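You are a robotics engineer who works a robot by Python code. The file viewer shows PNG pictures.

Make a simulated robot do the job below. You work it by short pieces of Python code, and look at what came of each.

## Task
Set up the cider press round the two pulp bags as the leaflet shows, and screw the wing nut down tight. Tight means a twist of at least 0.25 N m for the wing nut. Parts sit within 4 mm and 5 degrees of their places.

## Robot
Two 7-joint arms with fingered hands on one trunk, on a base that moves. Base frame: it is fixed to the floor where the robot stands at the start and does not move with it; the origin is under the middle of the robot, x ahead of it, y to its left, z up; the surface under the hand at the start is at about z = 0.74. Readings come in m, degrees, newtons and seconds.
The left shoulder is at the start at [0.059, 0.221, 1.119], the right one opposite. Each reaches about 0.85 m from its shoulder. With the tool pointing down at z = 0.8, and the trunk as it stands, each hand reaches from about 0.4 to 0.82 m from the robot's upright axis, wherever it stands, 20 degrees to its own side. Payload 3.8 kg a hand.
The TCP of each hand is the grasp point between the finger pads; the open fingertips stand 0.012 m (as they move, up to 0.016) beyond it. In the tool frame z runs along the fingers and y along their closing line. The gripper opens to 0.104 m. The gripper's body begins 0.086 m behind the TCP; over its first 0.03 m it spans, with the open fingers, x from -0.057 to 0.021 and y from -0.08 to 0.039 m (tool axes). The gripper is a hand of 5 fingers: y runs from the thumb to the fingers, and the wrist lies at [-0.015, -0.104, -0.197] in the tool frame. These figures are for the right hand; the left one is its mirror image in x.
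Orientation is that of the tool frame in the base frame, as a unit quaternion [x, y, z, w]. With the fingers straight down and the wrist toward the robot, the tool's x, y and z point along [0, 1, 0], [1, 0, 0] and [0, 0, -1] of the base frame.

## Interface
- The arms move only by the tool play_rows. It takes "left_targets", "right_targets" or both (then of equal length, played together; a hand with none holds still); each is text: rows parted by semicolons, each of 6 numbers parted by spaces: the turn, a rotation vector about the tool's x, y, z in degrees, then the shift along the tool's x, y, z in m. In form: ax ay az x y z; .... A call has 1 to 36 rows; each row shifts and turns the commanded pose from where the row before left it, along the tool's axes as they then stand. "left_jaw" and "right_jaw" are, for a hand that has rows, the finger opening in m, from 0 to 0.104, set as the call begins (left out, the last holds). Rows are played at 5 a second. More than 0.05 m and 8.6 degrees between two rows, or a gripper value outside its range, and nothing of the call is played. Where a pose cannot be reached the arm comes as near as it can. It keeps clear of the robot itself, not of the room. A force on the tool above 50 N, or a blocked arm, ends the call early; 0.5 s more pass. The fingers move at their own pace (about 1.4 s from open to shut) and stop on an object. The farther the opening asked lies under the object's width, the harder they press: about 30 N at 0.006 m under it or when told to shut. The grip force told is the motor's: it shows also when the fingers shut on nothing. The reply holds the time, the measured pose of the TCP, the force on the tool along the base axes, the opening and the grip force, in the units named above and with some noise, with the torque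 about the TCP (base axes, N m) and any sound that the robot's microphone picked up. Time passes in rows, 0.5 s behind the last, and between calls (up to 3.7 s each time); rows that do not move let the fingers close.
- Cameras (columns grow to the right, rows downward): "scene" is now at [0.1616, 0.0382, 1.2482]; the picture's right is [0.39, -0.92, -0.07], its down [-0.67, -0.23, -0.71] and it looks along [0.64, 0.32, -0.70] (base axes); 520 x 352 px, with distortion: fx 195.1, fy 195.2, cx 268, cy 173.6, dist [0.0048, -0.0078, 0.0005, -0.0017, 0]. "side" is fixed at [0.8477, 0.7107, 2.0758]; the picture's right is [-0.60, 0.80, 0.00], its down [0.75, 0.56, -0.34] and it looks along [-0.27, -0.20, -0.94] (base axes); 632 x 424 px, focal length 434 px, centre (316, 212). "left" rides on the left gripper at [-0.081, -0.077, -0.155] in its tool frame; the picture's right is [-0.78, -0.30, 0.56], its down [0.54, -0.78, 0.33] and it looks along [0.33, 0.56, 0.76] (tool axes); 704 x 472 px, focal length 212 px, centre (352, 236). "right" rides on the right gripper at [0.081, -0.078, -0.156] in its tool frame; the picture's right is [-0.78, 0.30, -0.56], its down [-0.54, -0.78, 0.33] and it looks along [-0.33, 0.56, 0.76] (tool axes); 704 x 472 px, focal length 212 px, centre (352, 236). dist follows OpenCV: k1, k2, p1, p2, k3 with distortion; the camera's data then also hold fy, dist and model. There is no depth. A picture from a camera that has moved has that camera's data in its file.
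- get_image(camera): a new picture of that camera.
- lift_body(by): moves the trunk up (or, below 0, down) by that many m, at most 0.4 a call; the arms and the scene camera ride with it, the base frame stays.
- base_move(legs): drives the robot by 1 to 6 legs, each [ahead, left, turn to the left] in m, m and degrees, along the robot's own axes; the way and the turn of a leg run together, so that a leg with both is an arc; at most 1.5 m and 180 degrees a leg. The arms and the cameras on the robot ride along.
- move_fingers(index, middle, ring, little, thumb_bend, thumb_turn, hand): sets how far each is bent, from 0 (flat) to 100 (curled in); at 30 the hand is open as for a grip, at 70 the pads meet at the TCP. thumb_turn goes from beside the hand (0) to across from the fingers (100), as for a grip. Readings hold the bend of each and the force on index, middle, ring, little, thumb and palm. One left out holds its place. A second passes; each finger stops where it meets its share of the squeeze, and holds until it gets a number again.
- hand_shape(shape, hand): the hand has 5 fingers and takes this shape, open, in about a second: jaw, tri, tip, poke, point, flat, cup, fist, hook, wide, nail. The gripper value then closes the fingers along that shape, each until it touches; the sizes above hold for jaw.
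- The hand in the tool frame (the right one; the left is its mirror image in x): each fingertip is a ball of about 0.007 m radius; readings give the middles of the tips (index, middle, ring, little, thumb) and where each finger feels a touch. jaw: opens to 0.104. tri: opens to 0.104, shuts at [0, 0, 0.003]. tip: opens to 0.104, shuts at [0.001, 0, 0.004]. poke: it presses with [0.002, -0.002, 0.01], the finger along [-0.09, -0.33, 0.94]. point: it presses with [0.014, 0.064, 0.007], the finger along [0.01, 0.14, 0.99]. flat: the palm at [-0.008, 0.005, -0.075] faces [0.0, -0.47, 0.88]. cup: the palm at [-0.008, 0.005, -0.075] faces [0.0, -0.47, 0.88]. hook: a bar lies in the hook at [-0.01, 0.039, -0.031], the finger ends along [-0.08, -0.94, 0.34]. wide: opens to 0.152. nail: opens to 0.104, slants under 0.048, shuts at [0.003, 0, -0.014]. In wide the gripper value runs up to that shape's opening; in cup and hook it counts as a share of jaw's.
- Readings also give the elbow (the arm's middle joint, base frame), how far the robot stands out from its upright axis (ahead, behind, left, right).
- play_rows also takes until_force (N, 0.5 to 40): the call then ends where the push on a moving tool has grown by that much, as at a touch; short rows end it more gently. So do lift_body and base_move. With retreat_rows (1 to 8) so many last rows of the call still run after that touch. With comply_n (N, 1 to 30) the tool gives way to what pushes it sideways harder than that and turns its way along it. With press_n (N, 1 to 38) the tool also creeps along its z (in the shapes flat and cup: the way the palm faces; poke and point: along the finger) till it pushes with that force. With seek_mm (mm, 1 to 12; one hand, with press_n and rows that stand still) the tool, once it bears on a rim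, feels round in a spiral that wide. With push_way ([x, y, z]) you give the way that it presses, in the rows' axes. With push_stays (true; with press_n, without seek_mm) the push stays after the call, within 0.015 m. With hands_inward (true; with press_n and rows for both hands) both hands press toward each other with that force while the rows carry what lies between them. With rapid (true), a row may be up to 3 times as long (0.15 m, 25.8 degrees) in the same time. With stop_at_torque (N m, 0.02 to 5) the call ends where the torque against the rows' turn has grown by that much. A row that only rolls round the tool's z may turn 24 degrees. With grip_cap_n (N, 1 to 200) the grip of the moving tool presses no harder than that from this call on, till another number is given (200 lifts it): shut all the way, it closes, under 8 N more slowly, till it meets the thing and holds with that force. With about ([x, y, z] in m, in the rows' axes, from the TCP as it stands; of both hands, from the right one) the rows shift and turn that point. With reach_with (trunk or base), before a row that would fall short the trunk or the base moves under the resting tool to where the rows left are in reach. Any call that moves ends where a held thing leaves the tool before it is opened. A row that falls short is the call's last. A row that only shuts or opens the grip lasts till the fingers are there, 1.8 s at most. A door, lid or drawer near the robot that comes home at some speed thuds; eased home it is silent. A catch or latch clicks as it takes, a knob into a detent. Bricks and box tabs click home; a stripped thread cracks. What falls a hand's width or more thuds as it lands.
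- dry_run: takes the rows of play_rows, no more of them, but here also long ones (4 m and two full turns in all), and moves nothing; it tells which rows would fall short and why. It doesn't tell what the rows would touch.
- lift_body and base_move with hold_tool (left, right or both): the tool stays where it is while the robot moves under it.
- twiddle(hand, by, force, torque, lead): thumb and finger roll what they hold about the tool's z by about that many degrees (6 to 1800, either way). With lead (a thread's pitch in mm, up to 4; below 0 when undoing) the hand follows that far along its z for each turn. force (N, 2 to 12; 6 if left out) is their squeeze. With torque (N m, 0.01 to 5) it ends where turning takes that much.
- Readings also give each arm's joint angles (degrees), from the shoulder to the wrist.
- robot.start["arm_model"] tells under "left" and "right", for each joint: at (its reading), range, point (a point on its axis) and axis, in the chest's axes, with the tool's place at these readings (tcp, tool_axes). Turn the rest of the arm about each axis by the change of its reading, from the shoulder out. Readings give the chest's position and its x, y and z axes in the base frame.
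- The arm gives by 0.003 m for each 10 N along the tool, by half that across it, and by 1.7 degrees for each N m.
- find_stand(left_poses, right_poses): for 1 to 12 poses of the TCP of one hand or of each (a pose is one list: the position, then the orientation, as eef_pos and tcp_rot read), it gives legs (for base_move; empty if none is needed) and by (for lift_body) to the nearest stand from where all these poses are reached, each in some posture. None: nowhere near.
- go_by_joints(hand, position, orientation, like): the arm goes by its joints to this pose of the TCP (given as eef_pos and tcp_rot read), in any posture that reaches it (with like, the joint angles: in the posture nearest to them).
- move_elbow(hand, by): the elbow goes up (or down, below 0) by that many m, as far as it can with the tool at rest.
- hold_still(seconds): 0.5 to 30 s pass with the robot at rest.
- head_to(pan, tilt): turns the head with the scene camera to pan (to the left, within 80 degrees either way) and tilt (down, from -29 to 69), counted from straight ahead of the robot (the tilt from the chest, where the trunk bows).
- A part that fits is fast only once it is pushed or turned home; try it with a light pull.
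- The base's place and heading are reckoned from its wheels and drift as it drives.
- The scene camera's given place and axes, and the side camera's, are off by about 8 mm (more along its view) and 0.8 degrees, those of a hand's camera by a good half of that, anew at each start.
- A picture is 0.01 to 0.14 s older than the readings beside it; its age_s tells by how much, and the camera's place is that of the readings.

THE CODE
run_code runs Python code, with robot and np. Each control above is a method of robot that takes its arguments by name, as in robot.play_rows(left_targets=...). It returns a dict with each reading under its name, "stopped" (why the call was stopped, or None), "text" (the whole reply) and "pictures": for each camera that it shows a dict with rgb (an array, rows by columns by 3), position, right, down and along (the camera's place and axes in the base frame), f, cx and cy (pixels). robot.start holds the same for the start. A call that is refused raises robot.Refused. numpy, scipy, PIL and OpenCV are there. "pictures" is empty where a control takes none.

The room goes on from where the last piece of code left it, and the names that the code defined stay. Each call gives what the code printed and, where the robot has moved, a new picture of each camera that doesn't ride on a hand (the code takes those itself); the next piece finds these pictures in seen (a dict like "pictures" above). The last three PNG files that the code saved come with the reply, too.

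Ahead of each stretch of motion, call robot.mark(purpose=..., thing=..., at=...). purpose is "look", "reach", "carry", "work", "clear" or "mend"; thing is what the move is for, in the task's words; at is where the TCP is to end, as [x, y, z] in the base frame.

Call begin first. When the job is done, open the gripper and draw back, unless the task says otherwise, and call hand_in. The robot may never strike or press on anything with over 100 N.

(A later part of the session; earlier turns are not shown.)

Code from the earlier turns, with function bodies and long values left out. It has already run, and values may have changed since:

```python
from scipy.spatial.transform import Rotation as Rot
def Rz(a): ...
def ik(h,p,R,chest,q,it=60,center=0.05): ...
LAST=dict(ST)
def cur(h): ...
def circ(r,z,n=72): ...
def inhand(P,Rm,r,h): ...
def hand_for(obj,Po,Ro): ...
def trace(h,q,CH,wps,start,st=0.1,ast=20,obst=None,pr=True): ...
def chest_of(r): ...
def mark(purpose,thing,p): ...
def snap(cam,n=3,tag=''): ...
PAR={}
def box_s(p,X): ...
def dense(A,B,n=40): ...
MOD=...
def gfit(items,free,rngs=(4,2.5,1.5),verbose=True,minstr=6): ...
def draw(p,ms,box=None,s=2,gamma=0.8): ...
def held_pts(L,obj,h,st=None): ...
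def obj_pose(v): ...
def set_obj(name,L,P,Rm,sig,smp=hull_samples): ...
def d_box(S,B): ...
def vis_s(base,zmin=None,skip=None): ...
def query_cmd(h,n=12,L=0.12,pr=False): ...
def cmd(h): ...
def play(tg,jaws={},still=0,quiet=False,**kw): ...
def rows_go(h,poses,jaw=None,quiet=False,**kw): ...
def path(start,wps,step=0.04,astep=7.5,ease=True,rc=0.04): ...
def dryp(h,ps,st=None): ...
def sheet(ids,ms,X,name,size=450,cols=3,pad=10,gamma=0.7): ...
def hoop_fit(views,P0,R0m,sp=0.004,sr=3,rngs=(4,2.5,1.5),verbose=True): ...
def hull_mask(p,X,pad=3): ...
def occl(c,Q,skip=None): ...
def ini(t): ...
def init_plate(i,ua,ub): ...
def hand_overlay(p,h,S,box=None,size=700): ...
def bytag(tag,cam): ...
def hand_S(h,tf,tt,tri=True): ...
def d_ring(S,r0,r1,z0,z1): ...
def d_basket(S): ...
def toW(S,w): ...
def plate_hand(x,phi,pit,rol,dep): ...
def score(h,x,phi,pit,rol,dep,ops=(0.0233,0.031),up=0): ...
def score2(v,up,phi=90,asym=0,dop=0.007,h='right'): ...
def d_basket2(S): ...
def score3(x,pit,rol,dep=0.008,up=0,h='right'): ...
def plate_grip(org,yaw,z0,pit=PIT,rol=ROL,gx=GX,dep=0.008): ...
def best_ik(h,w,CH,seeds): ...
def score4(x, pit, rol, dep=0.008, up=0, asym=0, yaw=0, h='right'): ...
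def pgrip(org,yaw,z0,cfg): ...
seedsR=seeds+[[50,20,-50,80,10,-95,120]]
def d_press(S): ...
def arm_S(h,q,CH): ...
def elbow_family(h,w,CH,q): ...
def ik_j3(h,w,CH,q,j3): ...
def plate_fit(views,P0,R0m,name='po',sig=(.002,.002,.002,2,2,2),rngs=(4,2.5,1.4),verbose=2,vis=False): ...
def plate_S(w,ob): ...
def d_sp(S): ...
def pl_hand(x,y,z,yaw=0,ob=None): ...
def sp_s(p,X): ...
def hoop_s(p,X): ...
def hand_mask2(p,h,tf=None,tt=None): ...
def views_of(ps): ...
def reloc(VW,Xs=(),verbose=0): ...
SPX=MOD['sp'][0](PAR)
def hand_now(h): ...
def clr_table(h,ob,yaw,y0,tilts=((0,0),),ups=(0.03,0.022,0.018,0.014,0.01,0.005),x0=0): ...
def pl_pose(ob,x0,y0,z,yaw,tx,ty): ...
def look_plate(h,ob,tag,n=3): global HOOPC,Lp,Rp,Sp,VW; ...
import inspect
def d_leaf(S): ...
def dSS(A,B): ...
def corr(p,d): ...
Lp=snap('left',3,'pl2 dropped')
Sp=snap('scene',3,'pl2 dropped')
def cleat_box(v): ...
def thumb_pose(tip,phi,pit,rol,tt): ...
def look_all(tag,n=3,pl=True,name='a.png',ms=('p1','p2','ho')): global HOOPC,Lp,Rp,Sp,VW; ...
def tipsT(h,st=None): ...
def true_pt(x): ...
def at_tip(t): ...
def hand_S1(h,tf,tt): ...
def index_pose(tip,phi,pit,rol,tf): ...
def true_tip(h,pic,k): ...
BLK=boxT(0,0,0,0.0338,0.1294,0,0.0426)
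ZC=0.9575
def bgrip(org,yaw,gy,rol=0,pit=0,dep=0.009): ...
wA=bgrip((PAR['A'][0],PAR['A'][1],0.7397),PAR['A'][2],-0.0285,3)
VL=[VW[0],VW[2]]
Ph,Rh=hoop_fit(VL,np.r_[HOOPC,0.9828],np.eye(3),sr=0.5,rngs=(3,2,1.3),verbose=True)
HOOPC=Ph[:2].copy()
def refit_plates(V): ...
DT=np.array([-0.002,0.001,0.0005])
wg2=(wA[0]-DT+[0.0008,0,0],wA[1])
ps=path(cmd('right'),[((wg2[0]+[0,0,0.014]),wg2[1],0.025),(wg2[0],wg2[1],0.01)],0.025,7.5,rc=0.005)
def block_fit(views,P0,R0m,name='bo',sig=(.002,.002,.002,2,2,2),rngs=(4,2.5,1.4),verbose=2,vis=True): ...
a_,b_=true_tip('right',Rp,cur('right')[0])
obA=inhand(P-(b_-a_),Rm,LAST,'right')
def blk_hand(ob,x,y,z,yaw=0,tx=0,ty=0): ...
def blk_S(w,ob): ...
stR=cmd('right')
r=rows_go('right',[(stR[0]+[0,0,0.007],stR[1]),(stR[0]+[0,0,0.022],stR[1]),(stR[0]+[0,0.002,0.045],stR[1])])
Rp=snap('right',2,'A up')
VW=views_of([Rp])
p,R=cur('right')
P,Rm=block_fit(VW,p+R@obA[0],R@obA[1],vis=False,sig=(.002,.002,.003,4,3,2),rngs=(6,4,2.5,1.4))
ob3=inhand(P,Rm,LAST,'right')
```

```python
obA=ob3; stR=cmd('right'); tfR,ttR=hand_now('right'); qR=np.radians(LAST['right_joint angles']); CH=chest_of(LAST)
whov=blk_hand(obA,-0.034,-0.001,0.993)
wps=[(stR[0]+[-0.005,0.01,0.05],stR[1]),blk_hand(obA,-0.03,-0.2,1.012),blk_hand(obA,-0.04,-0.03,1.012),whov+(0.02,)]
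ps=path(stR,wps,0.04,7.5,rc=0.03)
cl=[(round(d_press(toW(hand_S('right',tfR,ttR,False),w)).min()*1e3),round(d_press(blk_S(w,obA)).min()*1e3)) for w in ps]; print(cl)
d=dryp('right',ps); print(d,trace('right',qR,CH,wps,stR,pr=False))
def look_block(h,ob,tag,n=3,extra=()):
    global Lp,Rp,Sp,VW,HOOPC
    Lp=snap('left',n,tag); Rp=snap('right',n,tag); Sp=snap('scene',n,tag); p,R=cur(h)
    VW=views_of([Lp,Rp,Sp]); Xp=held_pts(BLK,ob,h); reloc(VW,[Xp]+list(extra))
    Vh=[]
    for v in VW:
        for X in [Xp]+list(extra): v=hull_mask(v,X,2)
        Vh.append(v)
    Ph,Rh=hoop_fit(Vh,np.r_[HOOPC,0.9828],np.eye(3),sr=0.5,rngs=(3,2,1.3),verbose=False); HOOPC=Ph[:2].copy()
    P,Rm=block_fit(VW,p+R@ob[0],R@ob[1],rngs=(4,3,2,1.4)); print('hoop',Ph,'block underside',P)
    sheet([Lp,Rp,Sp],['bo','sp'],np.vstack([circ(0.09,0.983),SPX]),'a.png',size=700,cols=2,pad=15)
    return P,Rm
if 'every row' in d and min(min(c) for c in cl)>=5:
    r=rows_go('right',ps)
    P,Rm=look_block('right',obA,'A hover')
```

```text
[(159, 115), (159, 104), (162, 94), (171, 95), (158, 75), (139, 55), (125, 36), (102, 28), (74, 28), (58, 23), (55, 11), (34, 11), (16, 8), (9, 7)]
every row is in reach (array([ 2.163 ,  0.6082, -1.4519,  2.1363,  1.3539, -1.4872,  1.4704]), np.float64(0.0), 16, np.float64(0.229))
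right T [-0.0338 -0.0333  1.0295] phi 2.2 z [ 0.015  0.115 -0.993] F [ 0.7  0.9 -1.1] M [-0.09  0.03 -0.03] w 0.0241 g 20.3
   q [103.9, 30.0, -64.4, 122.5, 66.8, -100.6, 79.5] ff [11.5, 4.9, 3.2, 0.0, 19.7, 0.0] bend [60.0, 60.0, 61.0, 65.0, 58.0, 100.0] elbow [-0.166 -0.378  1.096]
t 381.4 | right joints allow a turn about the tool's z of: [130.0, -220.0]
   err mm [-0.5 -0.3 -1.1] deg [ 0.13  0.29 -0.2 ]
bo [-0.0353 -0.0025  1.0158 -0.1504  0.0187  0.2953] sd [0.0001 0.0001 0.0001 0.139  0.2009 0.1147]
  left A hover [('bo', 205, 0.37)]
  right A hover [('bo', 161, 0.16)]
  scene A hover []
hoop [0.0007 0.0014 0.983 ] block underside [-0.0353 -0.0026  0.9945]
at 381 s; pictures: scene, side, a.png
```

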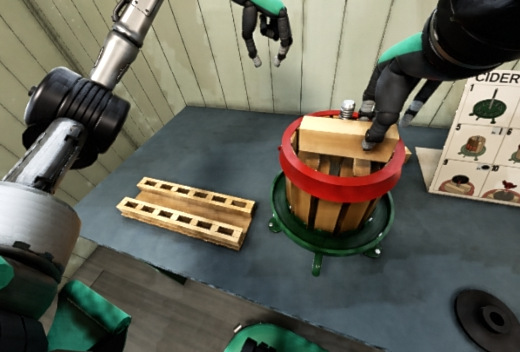

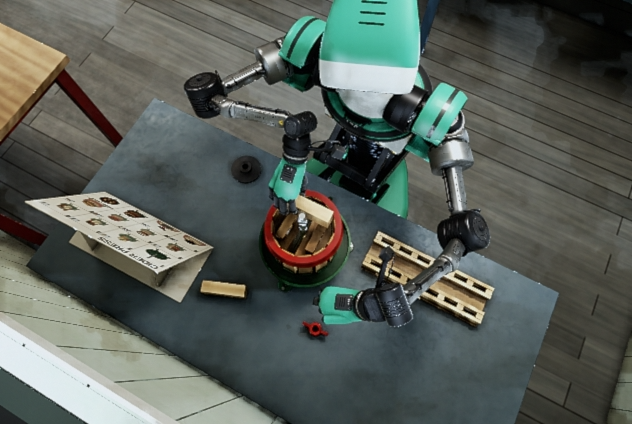

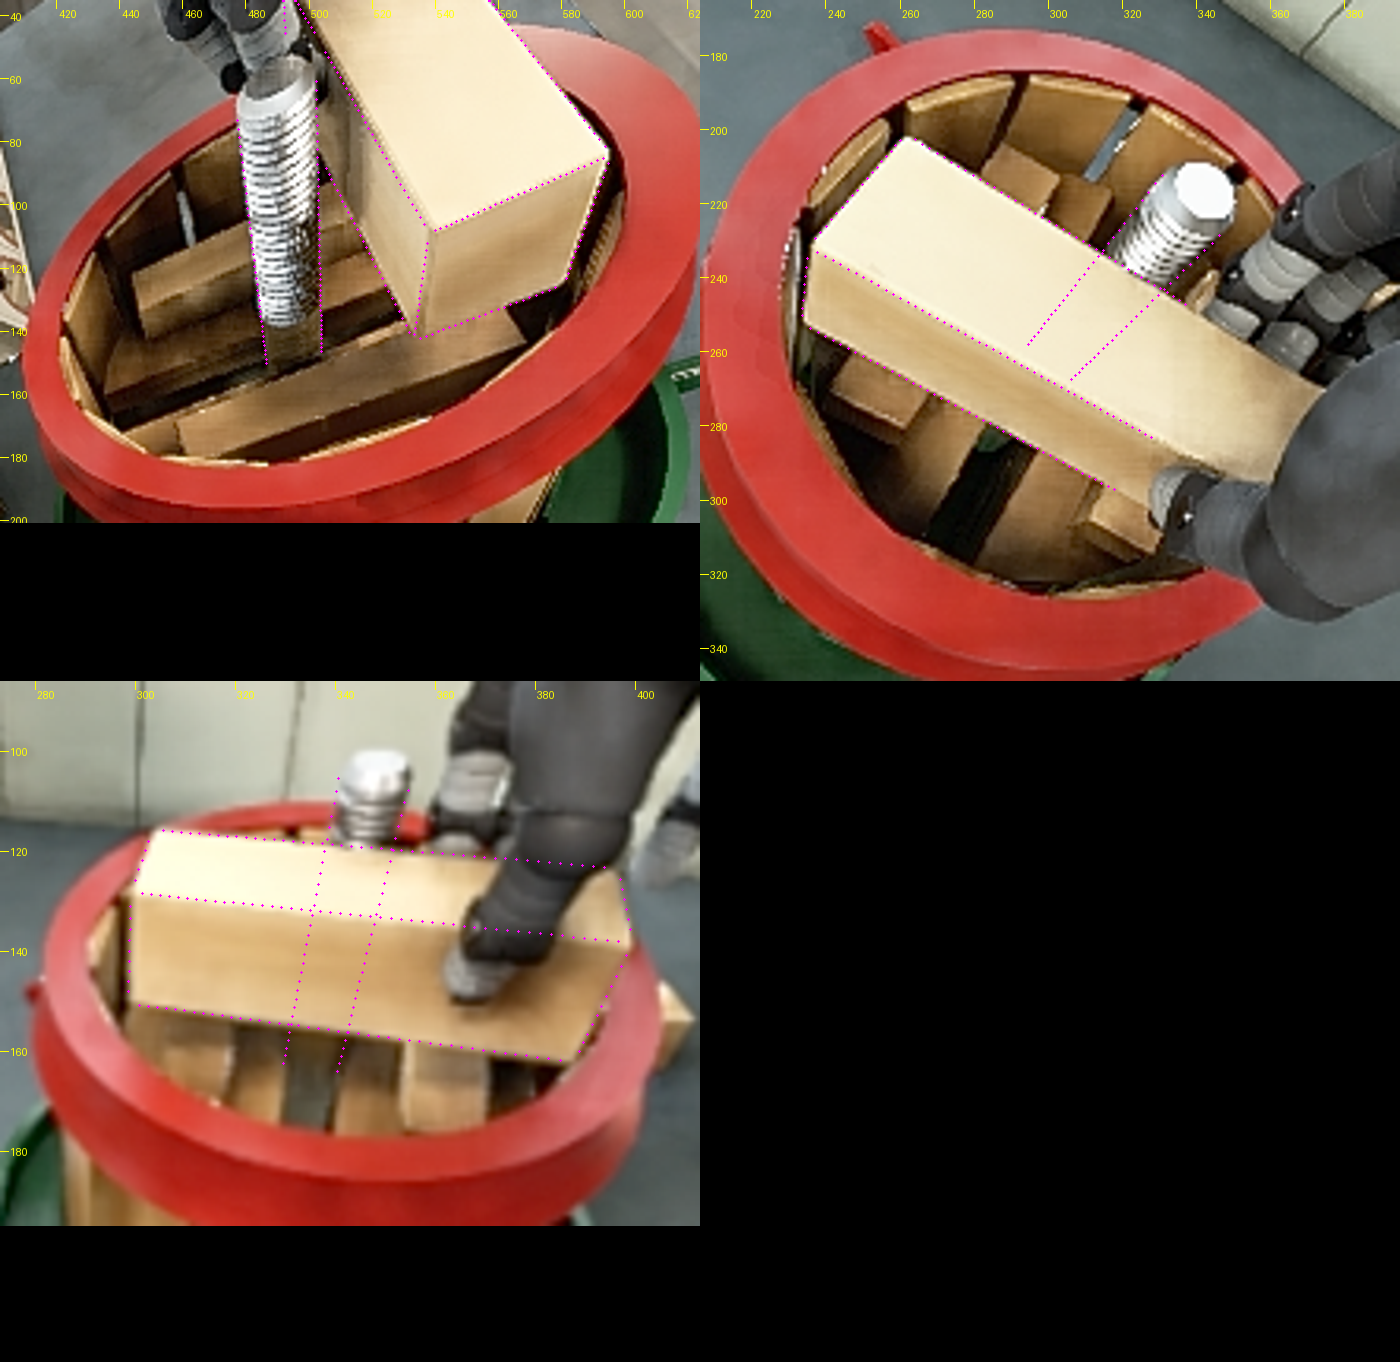

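```python
obA=inhand(P,Rm,LAST,'right'); e_=cur('right')[0]-cmd('right')[0]; Re_=cur('right')[1]@cmd('right')[1].T; print(e_)
def adjw(w,k=0.5): return (w[0]-e_*k,Re_.T@w[1])
w1=adjw(blk_hand(obA,-0.029,0.001,0.9895)); w2=adjw(blk_hand(obA,-0.029,0.001,0.974)); w3=adjw(blk_hand(obA,-0.030,0.0003,0.963)); w4=adjw(blk_hand(obA,-0.030,0.0003,0.9568))
for w in(w1,w2,w4): S=toW(hand_S('right',tfR,ttR,False),w); print('sp %.1f bask %.1f | block sp %.1f bask %.1f'%(d_sp(S)*1e3,d_basket2(S)*1e3,d_sp(blk_S(w,obA))*1e3,d_basket2(blk_S(w,obA))*1e3))
ps=path(cmd('right'),[w1+(0.004,),w2+(0.005,),w3+(0.005,),w4+(0.003,)],0.005,2,rc=0.002,ease=False); print(len(ps))
r=rows_go('right',ps,until_force=3)
print(r.get('right_touch'))
P,Rm=look_block('right',obA,'A low')
```

```text
[-0.0005 -0.0003 -0.0011]
sp 5.9 bask 39.0 | block sp 1.7 bask 7.7
sp 5.9 bask 27.4 | block sp 1.7 bask 1.9
sp 6.6 bask 14.4 | block sp 2.6 bask 1.9
10
STOPPED: stopped in row 10 (right hand): the force on the tool changed by as much as was asked; the commanded pose now lies on the row's line, as far along as the tool got
right T [-0.0287 -0.0314  0.9942] phi 2.2 z [ 0.017  0.116 -0.993] F [-0.5 -0.3 -0.5] M [-0.05 -0.    0.  ] w 0.0243 g 20.1
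   q [101.3, 31.2, -68.4, 124.3, 62.7, -97.1, 80.8] ff [11.6, 5.6, 3.3, 0.1, 20.3, 0.0] bend [60.0, 61.0, 61.0, 65.0, 58.0, 100.0] elbow [-0.168 -0.383  1.079]
t 384.1 | right joints allow a turn about the tool's z of: [130.0, -230.0] / stopped in row 10 (right hand): the force on the tool changed by as much as was asked; the commanded pose now lies on the row's line, as far along as the tool got
[[0.0065, 0.0147, 0.0043], [-0.0106, 0.0151, 0.0039], [-0.0279, 0.0151, 0.0002], None, [-0.0014, -0.0195, 0.0033]]
bo [-0.0306 -0.0004  0.979  -0.5366 -0.9025  1.0924] sd [0.0002 0.0002 0.0005 0.7165 0.2145 0.3476]
  left A low []
  right A low [('bo', 162, 0.08)]
  scene A low [('bo', 89, 0.27)]
hoop [0.0006 0.0011 0.9827] block underside [-0.0303 -0.0006  0.9577]
at 384 s; pictures: scene, side, a.png
```

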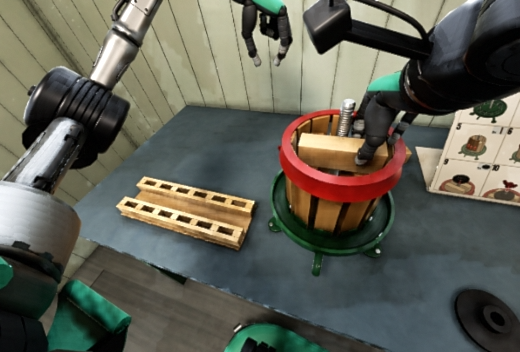

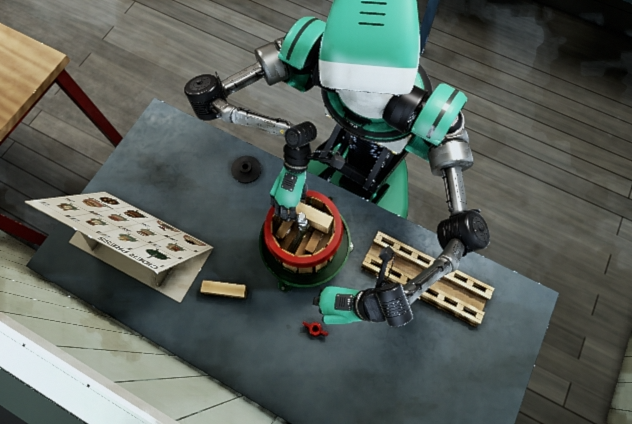

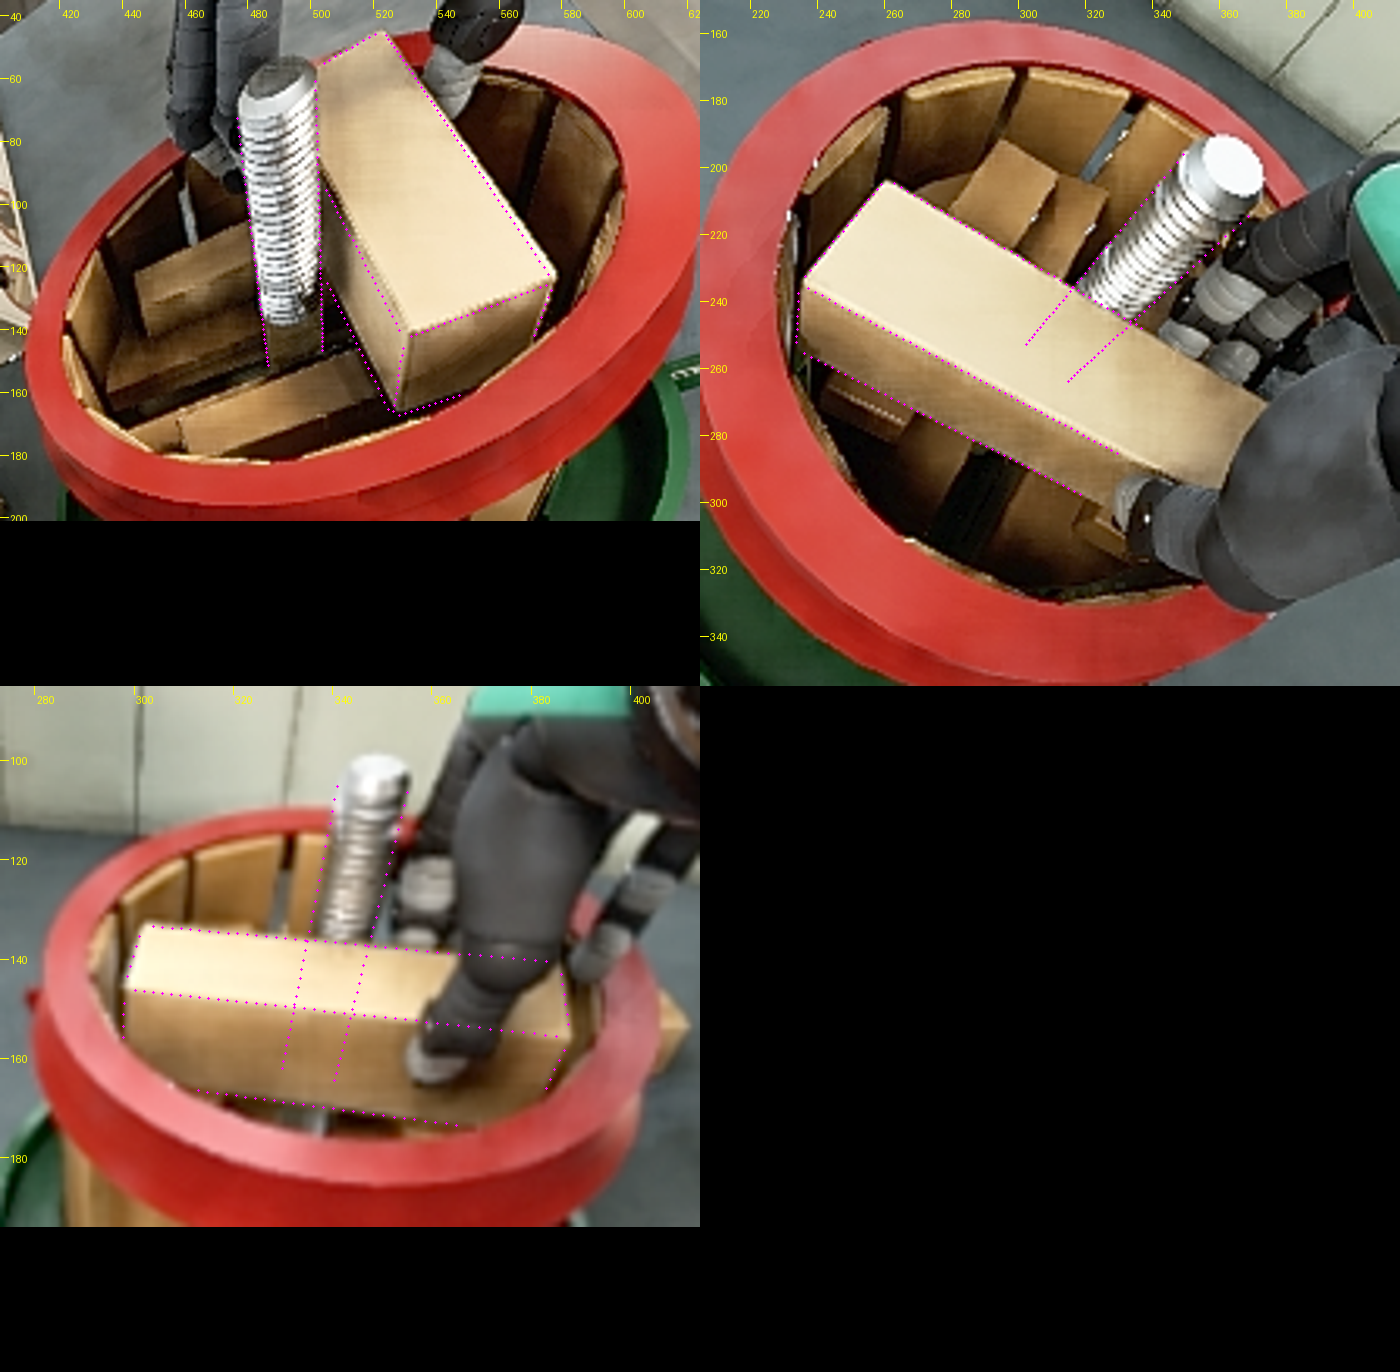

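```python
PA=P.copy(); RA=Rm.copy(); BA=BLK@RA.T+PA
CH=chest_of(LAST); qR=np.radians(LAST['right_joint angles'])
for gy in(0.026,0.029,0.032):
    for rol in(0,-2,-5):
        w=bgrip((0.0305,0,ZC),0,gy,rol,0,0.008); out=[]
        for op in(0.0338,0.046):
            S=toW(hand_S('right',op/2+0.004,op/2+0.006,False),w); out.append('sp %.1f bask %.1f A %.1f'%(d_sp(S)*1e3,d_basket2(S)*1e3,d_box(S,BA).min()*1e3))
        wB=bgrip((PAR['B'][0],PAR['B'][1],0.7397),PAR['B'][2],gy,rol,0,0.008); b=best_ik('right',wB,CH,seedsR); q=np.radians(b[1]); S=toW(hand_S('right',0.035,0.035,False),wB)
        print(gy,rol,out,best_ik('right',w,CH,seedsR)[0].round(),'| pick',b,'arm-press %.3f hand-press %.3f leaf %.3f %.3f'%(d_press(arm_S('right',q,CH)).min(),d_press(S).min(),d_leaf(S),d_leaf(arm_S('right',q,CH))))
```

```text
0.026 0 ['sp 2.8 bask 17.9 A 12.3', 'sp 2.9 bask 13.6 A 7.1'] 23.0 | pick (np.float64(42.17659044489953), array([ 78.,  19., -63.,  62.,  54., -57.,  12.])) arm-press 0.065 hand-press 0.011 leaf 0.074 0.100
0.026 -2 ['sp 4.9 bask 17.8 A 12.3', 'sp 5.0 bask 13.5 A 7.2'] 22.0 | pick (np.float64(42.05563917736262), array([ 78.,  19., -64.,  63.,  51., -58.,  13.])) arm-press 0.059 hand-press 0.007 leaf 0.078 0.106
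0.026 -5 ['sp 8.2 bask 17.6 A 12.3', 'sp 8.2 bask 13.3 A 7.2'] 21.0 | pick (np.float64(41.80426144961221), array([ 78.,  19., -65.,  64.,  48., -58.,  15.])) arm-press 0.052 hand-press -0.000 leaf 0.084 0.111
0.029 0 ['sp 5.8 bask 16.6 A 12.3', 'sp 5.9 bask 12.2 A 7.2'] 23.0 | pick (np.float64(42.07450087248233), array([ 78.,  19., -63.,  62.,  53., -57.,  12.])) arm-press 0.065 hand-press 0.009 leaf 0.076 0.100
0.029 -2 ['sp 7.9 bask 16.5 A 12.4', 'sp 8.0 bask 12.1 A 7.2'] 22.0 | pick (np.float64(41.94207040698904), array([ 78.,  19., -64.,  63.,  51., -58.,  13.])) arm-press 0.059 hand-press 0.004 leaf 0.080 0.106
0.029 -5 ['sp 11.2 bask 16.4 A 12.4', 'sp 11.2 bask 12.0 A 7.2'] 21.0 | pick (np.float64(41.67418623161447), array([ 78.,  19., -65.,  64.,  48., -59.,  15.])) arm-press 0.052 hand-press -0.003 leaf 0.087 0.111
0.032 0 ['sp 8.8 bask 15.3 A 12.4', 'sp 8.9 bask 10.8 A 7.3'] 23.0 | pick (np.float64(41.96774466286796), array([ 78.,  19., -63.,  63.,  53., -57.,  13.])) arm-press 0.061 hand-press 0.007 leaf 0.079 0.106
0.032 -2 ['sp 10.9 bask 15.2 A 12.4', 'sp 11.0 bask 10.7 A 7.3'] 22.0 | pick (np.float64(41.82397741324266), array([ 78.,  19., -64.,  63.,  51., -58.,  14.])) arm-press 0.059 hand-press 0.002 leaf 0.083 0.106
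0.032 -5 ['sp 14.2 bask 15.1 A 12.4', 'sp 14.2 bask 10.6 A 7.3'] 21.0 | pick (np.float64(41.53977512638933), array([ 78.,  19., -65.,  64.,  48., -59.,  16.])) arm-press 0.052 hand-press -0.005 leaf 0.089 0.111
at 384 s; pictures: none, as the robot has not moved
```

```python
for gy in(-0.029,-0.031):
  for rol in(2,4):
    for pit in(0,5,9):
        w=bgrip((0.0305,0,ZC),0,gy,rol,pit,0.0095); out=[]
        for op in(0.0338,0.046):
            S=toW(hand_S('right',op/2+0.004,op/2+0.006,False),w); out.append('sp %.1f bask %.1f A %.1f'%(d_sp(S)*1e3,d_basket2(S)*1e3,d_box(S,BA).min()*1e3))
        wB=bgrip((PAR['B'][0],PAR['B'][1],0.7397),PAR['B'][2],gy,rol,pit,0.0095); b=best_ik('right',wB,CH,seedsR); q=np.radians(b[1]); S=toW(hand_S('right',0.035,0.035,False),wB)
        lf=min(d_leaf(toW(hand_S('right',0.035,0.035,False),(wB[0]+[0,0,u],wB[1]))) for u in(0,0.03,0.06,0.1,0.15,0.2))
        print(gy,rol,pit,out,best_ik('right',w,CH,seedsR)[0].round(),'| pick',b[0].round(),'arm-press %.3f hand-press %.3f leaf %.3f (rising %.3f) %.3f'%(d_press(arm_S('right',q,CH)).min(),d_press(S).min(),d_leaf(S),lf,d_leaf(arm_S('right',q,CH))))
```

```text
-0.029 2 0 ['sp 3.3 bask 5.8 A 10.7', 'sp 3.3 bask 3.9 A 5.8'] 23.0 | pick 38.0 arm-press 0.118 hand-press 0.065 leaf 0.016 (rising 0.016) 0.057
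-0.029 2 5 ['sp 3.2 bask 7.4 A 8.7', 'sp 3.4 bask 6.2 A 4.0'] 23.0 | pick 44.0 arm-press 0.124 hand-press 0.059 leaf 0.014 (rising 0.014) 0.064
-0.029 2 9 ['sp 4.1 bask 8.8 A 6.9', 'sp 4.3 bask 8.0 A 2.6'] 22.0 | pick 49.0 arm-press 0.118 hand-press 0.056 leaf 0.012 (rising 0.012) 0.071
-0.029 4 0 ['sp 5.7 bask 5.0 A 10.7', 'sp 5.7 bask 2.9 A 5.8'] 24.0 | pick 36.0 arm-press 0.128 hand-press 0.071 leaf 0.011 (rising 0.011) 0.051
-0.029 4 5 ['sp 5.5 bask 6.5 A 8.7', 'sp 5.7 bask 5.2 A 4.0'] 23.0 | pick 43.0 arm-press 0.128 hand-press 0.065 leaf 0.010 (rising 0.010) 0.061
-0.029 4 9 ['sp 6.2 bask 7.8 A 6.8', 'sp 6.5 bask 7.0 A 2.6'] 22.0 | pick 47.0 arm-press 0.130 hand-press 0.061 leaf 0.008 (rising 0.008) 0.066
-0.031 2 0 ['sp 5.3 bask 5.0 A 10.7', 'sp 5.3 bask 3.5 A 5.8'] 23.0 | pick 37.0 arm-press 0.122 hand-press 0.067 leaf 0.014 (rising 0.014) 0.054
-0.031 2 5 ['sp 5.2 bask 6.7 A 8.7', 'sp 5.4 bask 5.8 A 3.9'] 23.0 | pick 44.0 arm-press 0.124 hand-press 0.061 leaf 0.012 (rising 0.012) 0.064
-0.031 2 9 ['sp 5.9 bask 8.0 A 6.8', 'sp 6.1 bask 7.7 A 2.5'] 22.0 | pick 48.0 arm-press 0.123 hand-press 0.058 leaf 0.010 (rising 0.010) 0.067
-0.031 4 0 ['sp 7.7 bask 4.1 A 10.7', 'sp 7.6 bask 2.5 A 5.7'] 24.0 | pick 36.0 arm-press 0.128 hand-press 0.072 leaf 0.010 (rising 0.010) 0.051
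-0.031 4 5 ['sp 7.4 bask 5.7 A 8.6', 'sp 7.7 bask 4.8 A 3.9'] 23.0 | pick 43.0 arm-press 0.128 hand-press 0.067 leaf 0.008 (rising 0.008) 0.061
-0.031 4 9 ['sp 8.2 bask 7.1 A 6.8', 'sp 8.4 bask 6.7 A 2.5'] 22.0 | pick 47.0 arm-press 0.130 hand-press 0.063 leaf 0.006 (rising 0.006) 0.066
at 384 s; pictures: none, as the robot has not moved
```

```python
cfgB=(0.0285,-1,-5,0.008)
w=bgrip((0.0305,0,ZC),0,*cfgB)
for op in(0.0338,0.046):
    S=toW(hand_S('right',op/2+0.004,op/2+0.006,False),w); print('sp %.1f bask %.1f A %.1f'%(d_sp(S)*1e3,d_basket2(S)*1e3,d_box(S,BA).min()*1e3))
wB=bgrip((PAR['B'][0],PAR['B'][1],0.7397),PAR['B'][2],*cfgB); wBpre=(wB[0]+[0.004,-0.002,0.06],wB[1])
stR=query_cmd('right',pr=True)
ps1=[stR,stR,(stR[0]+[0,-0.0005,0.008],stR[1]),(stR[0]+[0,-0.002,0.026],stR[1]),(stR[0]+[0,-0.012,0.046],stR[1])]
wps=[(np.array([0.0,-0.09,1.05]),stR[1]),(np.array([0.2,-0.16,1.02]),wB[1]),(np.array([0.235,-0.135,0.92]),wB[1]),wBpre]
ps2=path(ps1[-1],wps,0.04,7.5,rc=0.04)
q=qR
for w in ps1+ps2+[wB]:
    S=toW(hand_S('right',0.03,0.031,False),w); q,e,m_=ik('right',*w,CH,q,it=25); A_=arm_S('right',q,CH)
    print(w[0].round(3),'sp %.0f press %.0f A %.0f leaf %.0f | arm press %.0f leaf %.0f'%(d_sp(S)*1e3,d_press(S).min()*1e3,d_box(S,BA).min()*1e3,d_leaf(S)*1e3,d_press(A_).min()*1e3,d_leaf(A_)*1e3),round(m_))
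print(dryp('right',ps1+ps2+[wB]))
```

```text
sp 6.9 bask 15.9 A 13.9
sp 6.6 bask 11.2 A 8.5
cmd right 12 [-0.029  -0.0304  0.9949] meas-cmd mm [ 0.3 -1.  -0.7] deg [0.03 0.21 0.13] res 0.13
[-0.029 -0.03   0.995] sp 6 press 0 A 6 leaf 300 | arm press 150 leaf 402 20
[-0.029 -0.03   0.995] sp 6 press 0 A 6 leaf 300 | arm press 150 leaf 416 20
[-0.029 -0.031  1.003] sp 6 press 6 A 5 leaf 303 | arm press 155 leaf 425 20
[-0.029 -0.032  1.021] sp 8 press 8 A 14 leaf 309 | arm press 169 leaf 435 22
[-0.029 -0.042  1.041] sp 18 press 17 A 32 leaf 312 | arm press 187 leaf 446 22
[-0.017 -0.062  1.045] sp 39 press 38 A 33 leaf 295 | arm press 191 leaf 441 23
[ 0.009 -0.087  1.046] sp 70 press 52 A 41 leaf 263 | arm press 193 leaf 420 27
[ 0.041 -0.104  1.044] sp 90 press 50 A 55 leaf 229 | arm press 191 leaf 387 33
[ 0.077 -0.117  1.038] sp 113 press 50 A 82 leaf 193 | arm press 190 leaf 350 35
[ 0.113 -0.13   1.033] sp 139 press 64 A 116 leaf 157 | arm press 197 leaf 314 37
[ 0.149 -0.142  1.028] sp 147 press 88 A 152 leaf 123 | arm press 210 leaf 279 38
[ 0.182 -0.152  1.018] sp 157 press 113 A 186 leaf 93 | arm press 207 leaf 247 38
[ 0.205 -0.153  0.997] sp 155 press 127 A 187 leaf 77 | arm press 191 leaf 216 40
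[ 0.22  -0.146  0.964] sp 142 press 130 A 171 leaf 77 | arm press 165 leaf 184 43
[ 0.229 -0.138  0.928] sp 131 press 103 A 155 leaf 78 | arm press 138 leaf 157 41
[ 0.231 -0.132  0.891] sp 125 press 70 A 139 leaf 81 | arm press 113 leaf 136 40
[ 0.228 -0.129  0.853] sp 119 press 38 A 126 leaf 82 | arm press 89 leaf 123 41
[ 0.226 -0.127  0.838] sp 117 press 27 A 122 leaf 83 | arm press 81 leaf 119 41
[ 0.222 -0.125  0.778] sp 113 press 16 A 118 leaf 81 | arm press 63 leaf 98 40
every row is in reach
at 384 s; pictures: scene, side
```

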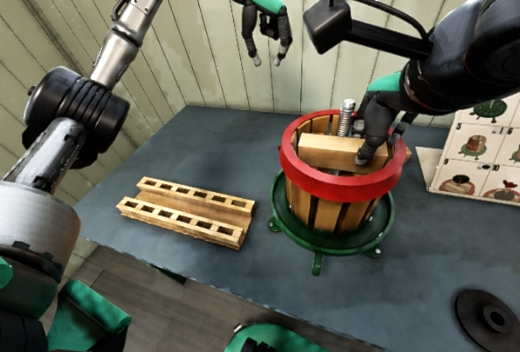

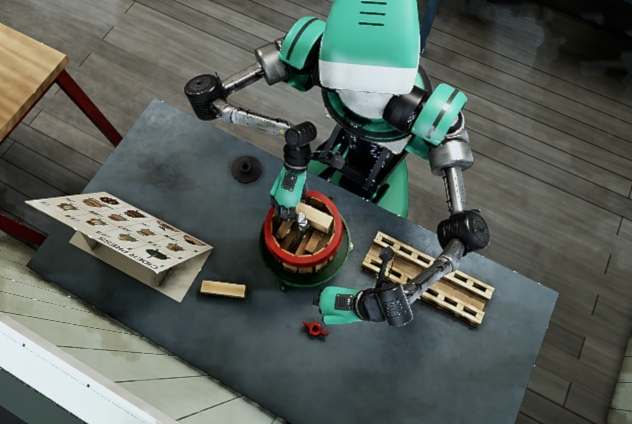

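```python
mark('clear','block',ps1[-1][0])
r=rows_go('right',ps1,jaw=0.05)
if not r['stopped']:
    mark('reach','block',wB[0])
    r=rows_go('right',ps2,jaw=0.056)
    Lp=snap('left',3,'B pre'); Rp=snap('right',3,'B pre'); Sp=snap('scene',3,'B pre')
    VW=views_of([Lp,Rp,Sp]); VL=[VW[0],VW[2]]; reloc(VL,[BA])
    Ph,Rh=hoop_fit([hull_mask(v,BA,2) for v in VL],np.r_[HOOPC,0.9828],np.eye(3),sr=0.5,rngs=(3,2,1.3),verbose=True); HOOPC=Ph[:2].copy()
    PA,RA=block_fit(VL,PA,RA,name='b1',sig=(.002,.002,.001,1,1,2),rngs=(3,2,1.4)); print(PA); BA=BLK@RA.T+PA
    sheet([Lp,Sp],['b1','ho'],np.vstack([circ(0.09,0.983),SPX]),'a.png',size=700,cols=2,pad=15)
    gfit([(VW[1],['tab','B','leaf'])],[VW[1]['key']],rngs=(4,3,2,1.5),verbose=2)
    print(true_tip('right',Rp,cur('right')[0]))
    draw(Rp,['B','leaf','tab'],None,1.6).save('b.png')
```

```text
right T [-0.0294 -0.0423  1.0405] phi 2.4 z [ 0.019  0.116 -0.993] F [ 0.3  0.4 -0.4] M [-0.01 -0.01  0.  ] w 0.0492 g 0.1
   q [104.8, 31.2, -63.3, 121.7, 68.3, -100.4, 77.7] ff [0.0, 0.0, 0.0, 0.0, 0.0, 0.0] bend [50.0, 51.0, 51.0, 51.0, 52.0, 100.0] elbow [-0.165 -0.383  1.1  ]
t 386.6 | right joints allow a turn about the tool's z of: [130.0, -220.0]
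   err mm [-0.5  0.1 -0.4] deg [0.02 0.04 0.28]
right T [ 0.2257 -0.127   0.8399] phi 21.2 z [-0.076 -0.046 -0.996] F [-0.4  0.1 -1. ] M [0.01 0.02 0.02] w 0.0565 g 0.1
   q [90.4, 18.0, -72.0, 57.8, 65.1, -64.0, 12.1] ff [0.0, 0.0, 0.0, 0.0, 0.1, 0.1] bend [48.0, 49.0, 49.0, 49.0, 47.0, 100.0] elbow [-0.145 -0.32   1.024]
t 389.5 | right joints allow a turn about the tool's z of: [70.0, -30.0]
   err mm [-0.3  0.1  2.1] deg [0.07 0.06 0.01]
ho [ 0.0006  0.0009  0.9825 -0.2131  0.0517] sd [0.0001 0.0001 0.0001 0.0913 0.0932]
  left B pre [('ho', 537, 0.26)]
  scene B pre [('ho', 246, 0.2)]
b1 [-0.0315 -0.0011  0.9793 -0.2052 -1.2534  1.3408] sd [0.0001 0.0003 0.0002 0.2069 0.4224 0.1461]
  left B pre [('b1', 155, 0.31)]
  scene B pre [('b1', 125, 0.18)]
[-0.031  -0.0011  0.958 ]
pic140612101094848 [-0.0009  0.0005  0.0008 -0.0464 -0.1445  0.0554] sd [0.0006 0.0004 0.0004 0.0914 0.1124 0.0919]
  right B pre [('B', 110, 0.21), ('leaf', 65, 0.17)]
(array([ 0.2257, -0.127 ,  0.8399]), array([ 0.225 , -0.1268,  0.8384]))
at 390 s; pictures: scene, side, a.png, b.png
```

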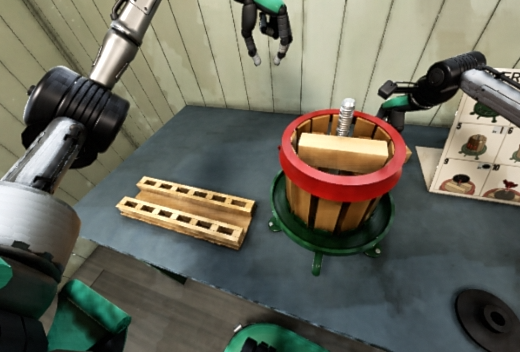

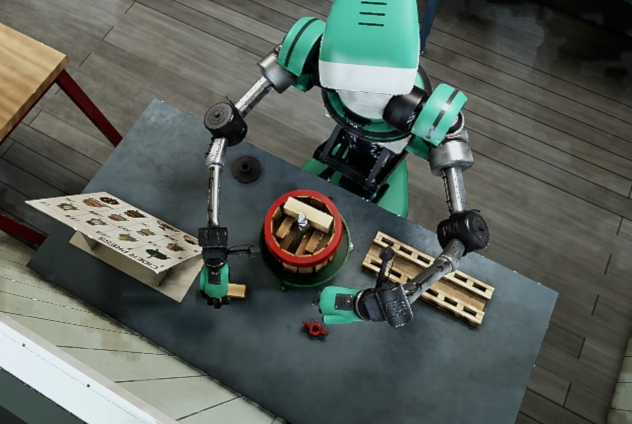

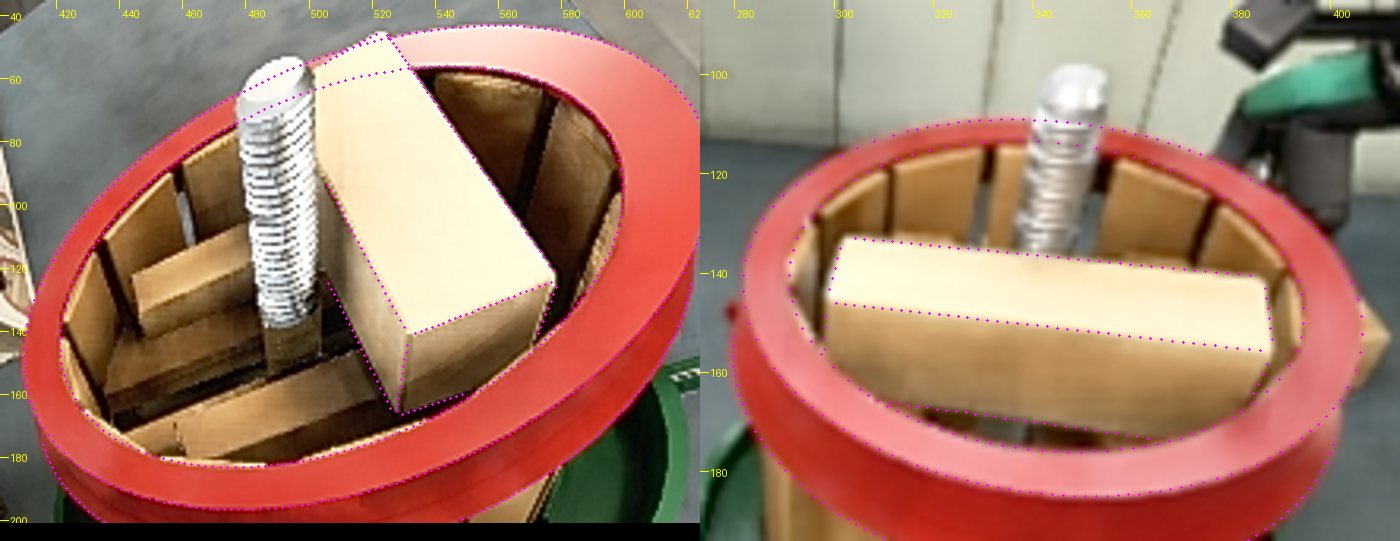

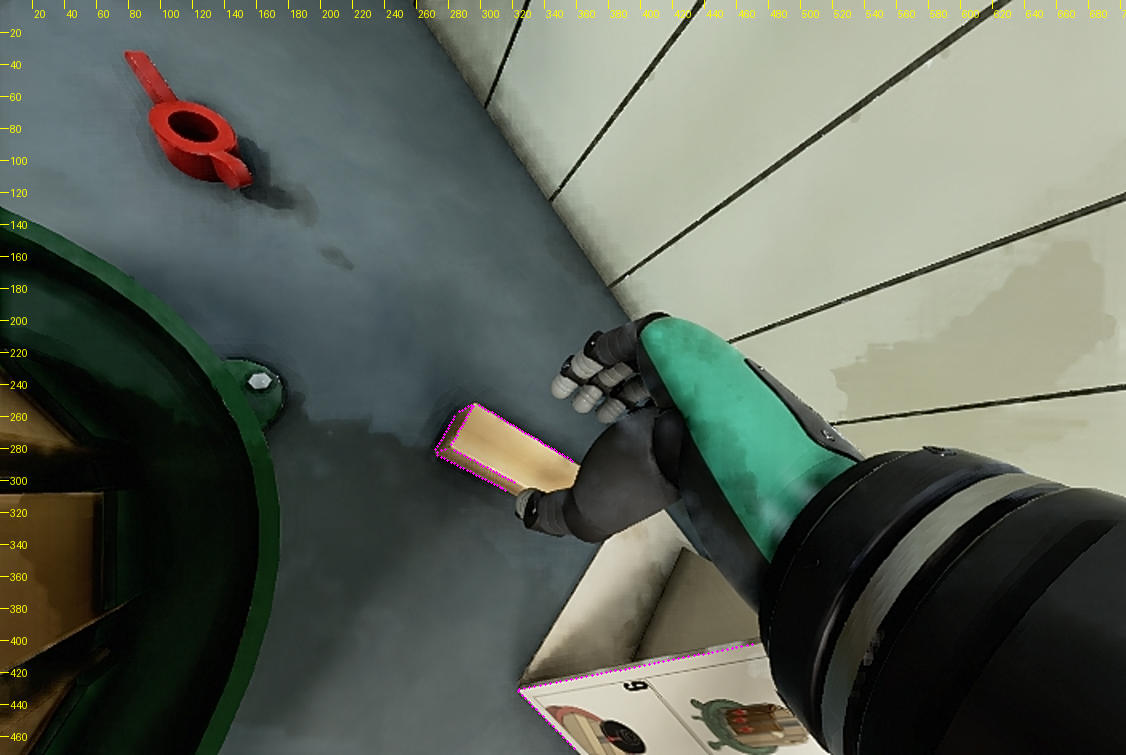

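```python
wg2=(wB[0]+[0.0008,-0.0002,0.0003],wB[1])
ps=path(cmd('right'),[((wg2[0]+[0,0,0.014]),wg2[1],0.025),(wg2[0],wg2[1],0.01)],0.025,7.5,rc=0.005)
r=rows_go('right',ps)
if not r['stopped'] and np.linalg.norm(r['right_contact_force'])<2.5:
    r=play({'right':[wg2]},{'right':0.0},grip_cap_n=20)
    print(r['right_fingertips'],r.get('right_touch'))
    ff=r['right_finger forces']
    if ff[4]>12 and 0.02<r['right_gripper_width']<0.034:
        obB=inhand(np.array([PAR['B'][0],PAR['B'][1],0.7397]),Rz(PAR['B'][2]-2),LAST,'right'); obB[0][1]=obA[0][1]-0.0033
        stR=cmd('right')
        mark('carry','block',blk_hand(obB,0.0305,0,ZC)[0])
        r=rows_go('right',[(stR[0]+[0,0,0.007],stR[1]),(stR[0]+[0.001,0,0.022],stR[1]),(stR[0]+[0.003,-0.001,0.045],stR[1])])
        Rp=snap('right',2,'B up'); VW=views_of([Rp]); p,R=cur('right')
        P,Rm=block_fit(VW,p+R@obB[0],R@obB[1],vis=False,sig=(.002,.002,.002,3,3,2),rngs=(6,4,2.5,1.4)); ob3=inhand(P,Rm,LAST,'right')
        print(obB[0],ob3[0],Rot.from_matrix(obB[1].T@ob3[1]).as_rotvec(degrees=True))
        sheet([Rp],['bo'],MOD['bo'][0](PAR),'b.png',size=800,cols=1,pad=40)
```

```text
right T [ 0.2231 -0.1251  0.7764] phi 21.2 z [-0.076 -0.046 -0.996] F [-0.  -0.2 -0.7] M [-0.01  0.01 -0.01] w 0.0565 g 0.1
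   q [85.0, 17.0, -72.9, 55.8, 62.2, -58.4, 12.0] ff [0.0, 0.0, 0.0, 0.0, 0.1, 0.0] bend [48.0, 49.0, 49.0, 49.0, 47.0, 100.0] elbow [-0.15  -0.315  0.997]
t 390.8 | right joints allow a turn about the tool's z of: [70.0, -30.0]
   err mm [ 0.3  0.2 -1.7] deg [0.07 0.06 0.01]
right T [ 0.223  -0.1253  0.7767] phi 21.2 z [-0.076 -0.046 -0.996] F [-0.9 -1.1 -0.4] M [ 0.03  0.01 -0.01] w 0.0276 g 19.8
   q [85.0, 17.0, -72.9, 55.9, 62.2, -58.4, 12.0] ff [10.0, 2.7, 2.0, 0.0, 15.0, 0.0] bend [60.0, 60.0, 61.0, 65.0, 57.0, 100.0] elbow [-0.15  -0.315  0.997]
t 392.3 | right joints allow a turn about the tool's z of: [70.0, -30.0]
   err mm [ 0.2  0.  -1.4] deg [0.07 0.06 0.01]
[[0.0059, 0.0192, 0.0034], [-0.0113, 0.0198, 0.0037], [-0.0276, 0.0199, 0.0007], [-0.0428, 0.016, -0.0118], [-0.0001, -0.024, 0.0027]] [[0.006, 0.0145, 0.0051], [-0.0114, 0.0148, 0.0039], [-0.0278, 0.014, 0.0016], None, [-0.0001, -0.0194, 0.0034]]
right T [ 0.2261 -0.1254  0.823 ] phi 21.1 z [-0.076 -0.044 -0.996] F [-0.2  1.1 -1.4] M [0.06 0.03 0.01] w 0.0244 g 19.8
   q [89.0, 17.4, -72.6, 56.6, 64.8, -62.1, 11.9] ff [12.8, 3.6, 3.2, 0.0, 19.6, 0.0] bend [60.0, 60.0, 61.0, 65.0, 58.0, 100.0] elbow [-0.144 -0.318  1.015]
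t 393.4 | right joints allow a turn about the tool's z of: [70.0, -30.0]
   err mm [ 0.3  0.9 -0.1] deg [ 0.23  0.07 -0.1 ]
bo [ 0.2339 -0.1533  0.8062 -0.4893  1.6406 19.083 ] sd [0.0003 0.0002 0.0006 0.3531 0.3987 0.1868]
  right B up [('bo', 104, 0.14)]
[-0.0274 -0.0043  0.0374] [-0.0283 -0.      0.0386] [-0.0793  1.7504 -0.0428]
at 393 s; pictures: scene, side, b.png
```

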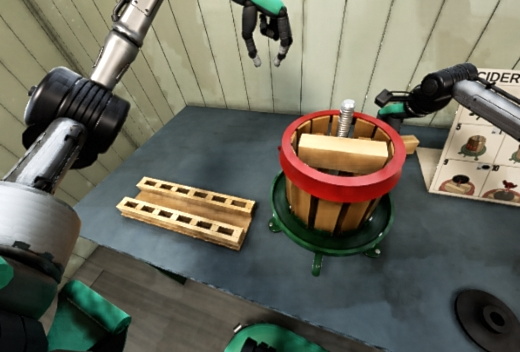

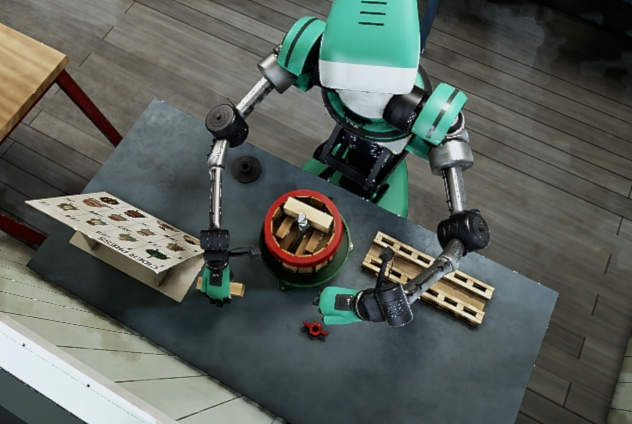

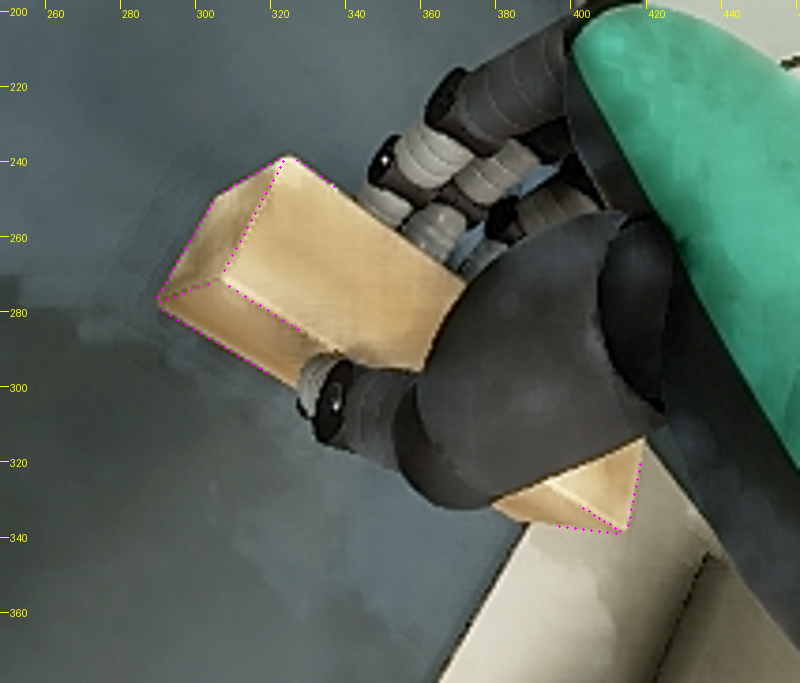

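```python
obB=ob3; stR=cmd('right'); tfR,ttR=hand_now('right'); qR=np.radians(LAST['right_joint angles']); CH=chest_of(LAST)
SL=toW(hand_S('left',0.016,0.024),cur('left'))
whov=blk_hand(obB,0.035,0.002,0.993)
wps=[(stR[0]+[0.003,0.004,0.11],stR[1]),blk_hand(obB,0.17,-0.07,1.012,12),blk_hand(obB,0.075,0.006,1.012),whov+(0.022,)]
ps=path(stR,wps,0.04,7.5,rc=0.03)
cl=[(round(d_press(toW(hand_S('right',tfR,ttR,False),w)).min()*1e3),round(d_press(blk_S(w,obB)).min()*1e3),round(d_leaf(np.vstack([blk_S(w,obB),toW(hand_S('right',tfR,ttR,False),w)]))*1e3),round(dSS(toW(hand_S('right',tfR,ttR,False),w),SL)*1e3)) for w in ps]; print(cl)
d=dryp('right',ps); print(d,trace('right',qR,CH,wps,stR,pr=False))
if 'every row' in d and min(min(c) for c in cl)>=5:
    r=rows_go('right',ps)
    P,Rm=look_block('right',obB,'B hover',extra=[BA])
```

```text
[(31, 80, 54, 190), (61, 82, 45, 178), (94, 95, 44, 171), (105, 97, 57, 160), (86, 76, 84, 143), (69, 56, 111, 131), (64, 40, 142, 126), (60, 31, 176, 122), (58, 28, 213, 99), (46, 28, 248, 77), (31, 22, 267, 76), (17, 13, 274, 89), (13, 8, 277, 94)]
every row is in reach (array([ 2.1925,  0.2357, -1.5355,  1.6419,  1.3956, -1.5213,  1.2933]), np.float64(0.0), 26, np.float64(0.184))
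right T [0.0363 0.0308 1.0318] phi 2.1 z [-0.053 -0.015 -0.998] F [-0.3 -0.4 -1.1] M [ 0.06  0.   -0.02] w 0.0242 g 20.2
   q [110.8, 11.3, -73.0, 94.1, 66.0, -99.1, 70.3] ff [12.7, 4.2, 3.6, 0.1, 20.5, 0.1] bend [60.0, 60.0, 61.0, 65.0, 58.0, 100.0] elbow [-0.138 -0.286  1.131]
t 396.5 | right joints allow a turn about the tool's z of: [80.0, -140.0]
   err mm [ 0.1 -0.1  0.7] deg [ 0.14 -0.19  0.12]
bo [0.0353 0.0034 1.0135 1.6052 0.2552 0.4824] sd [0.0001 0.0002 0.0002 0.1614 0.3256 0.1237]
  left B hover [('bo', 91, 0.17)]
  right B hover [('bo', 101, 0.17)]
  scene B hover [('bo', 99, 0.19)]
hoop [0.0005 0.0014 0.9833] block underside [0.0353 0.004  0.9922]
at 396 s; pictures: scene, side, a.png
```

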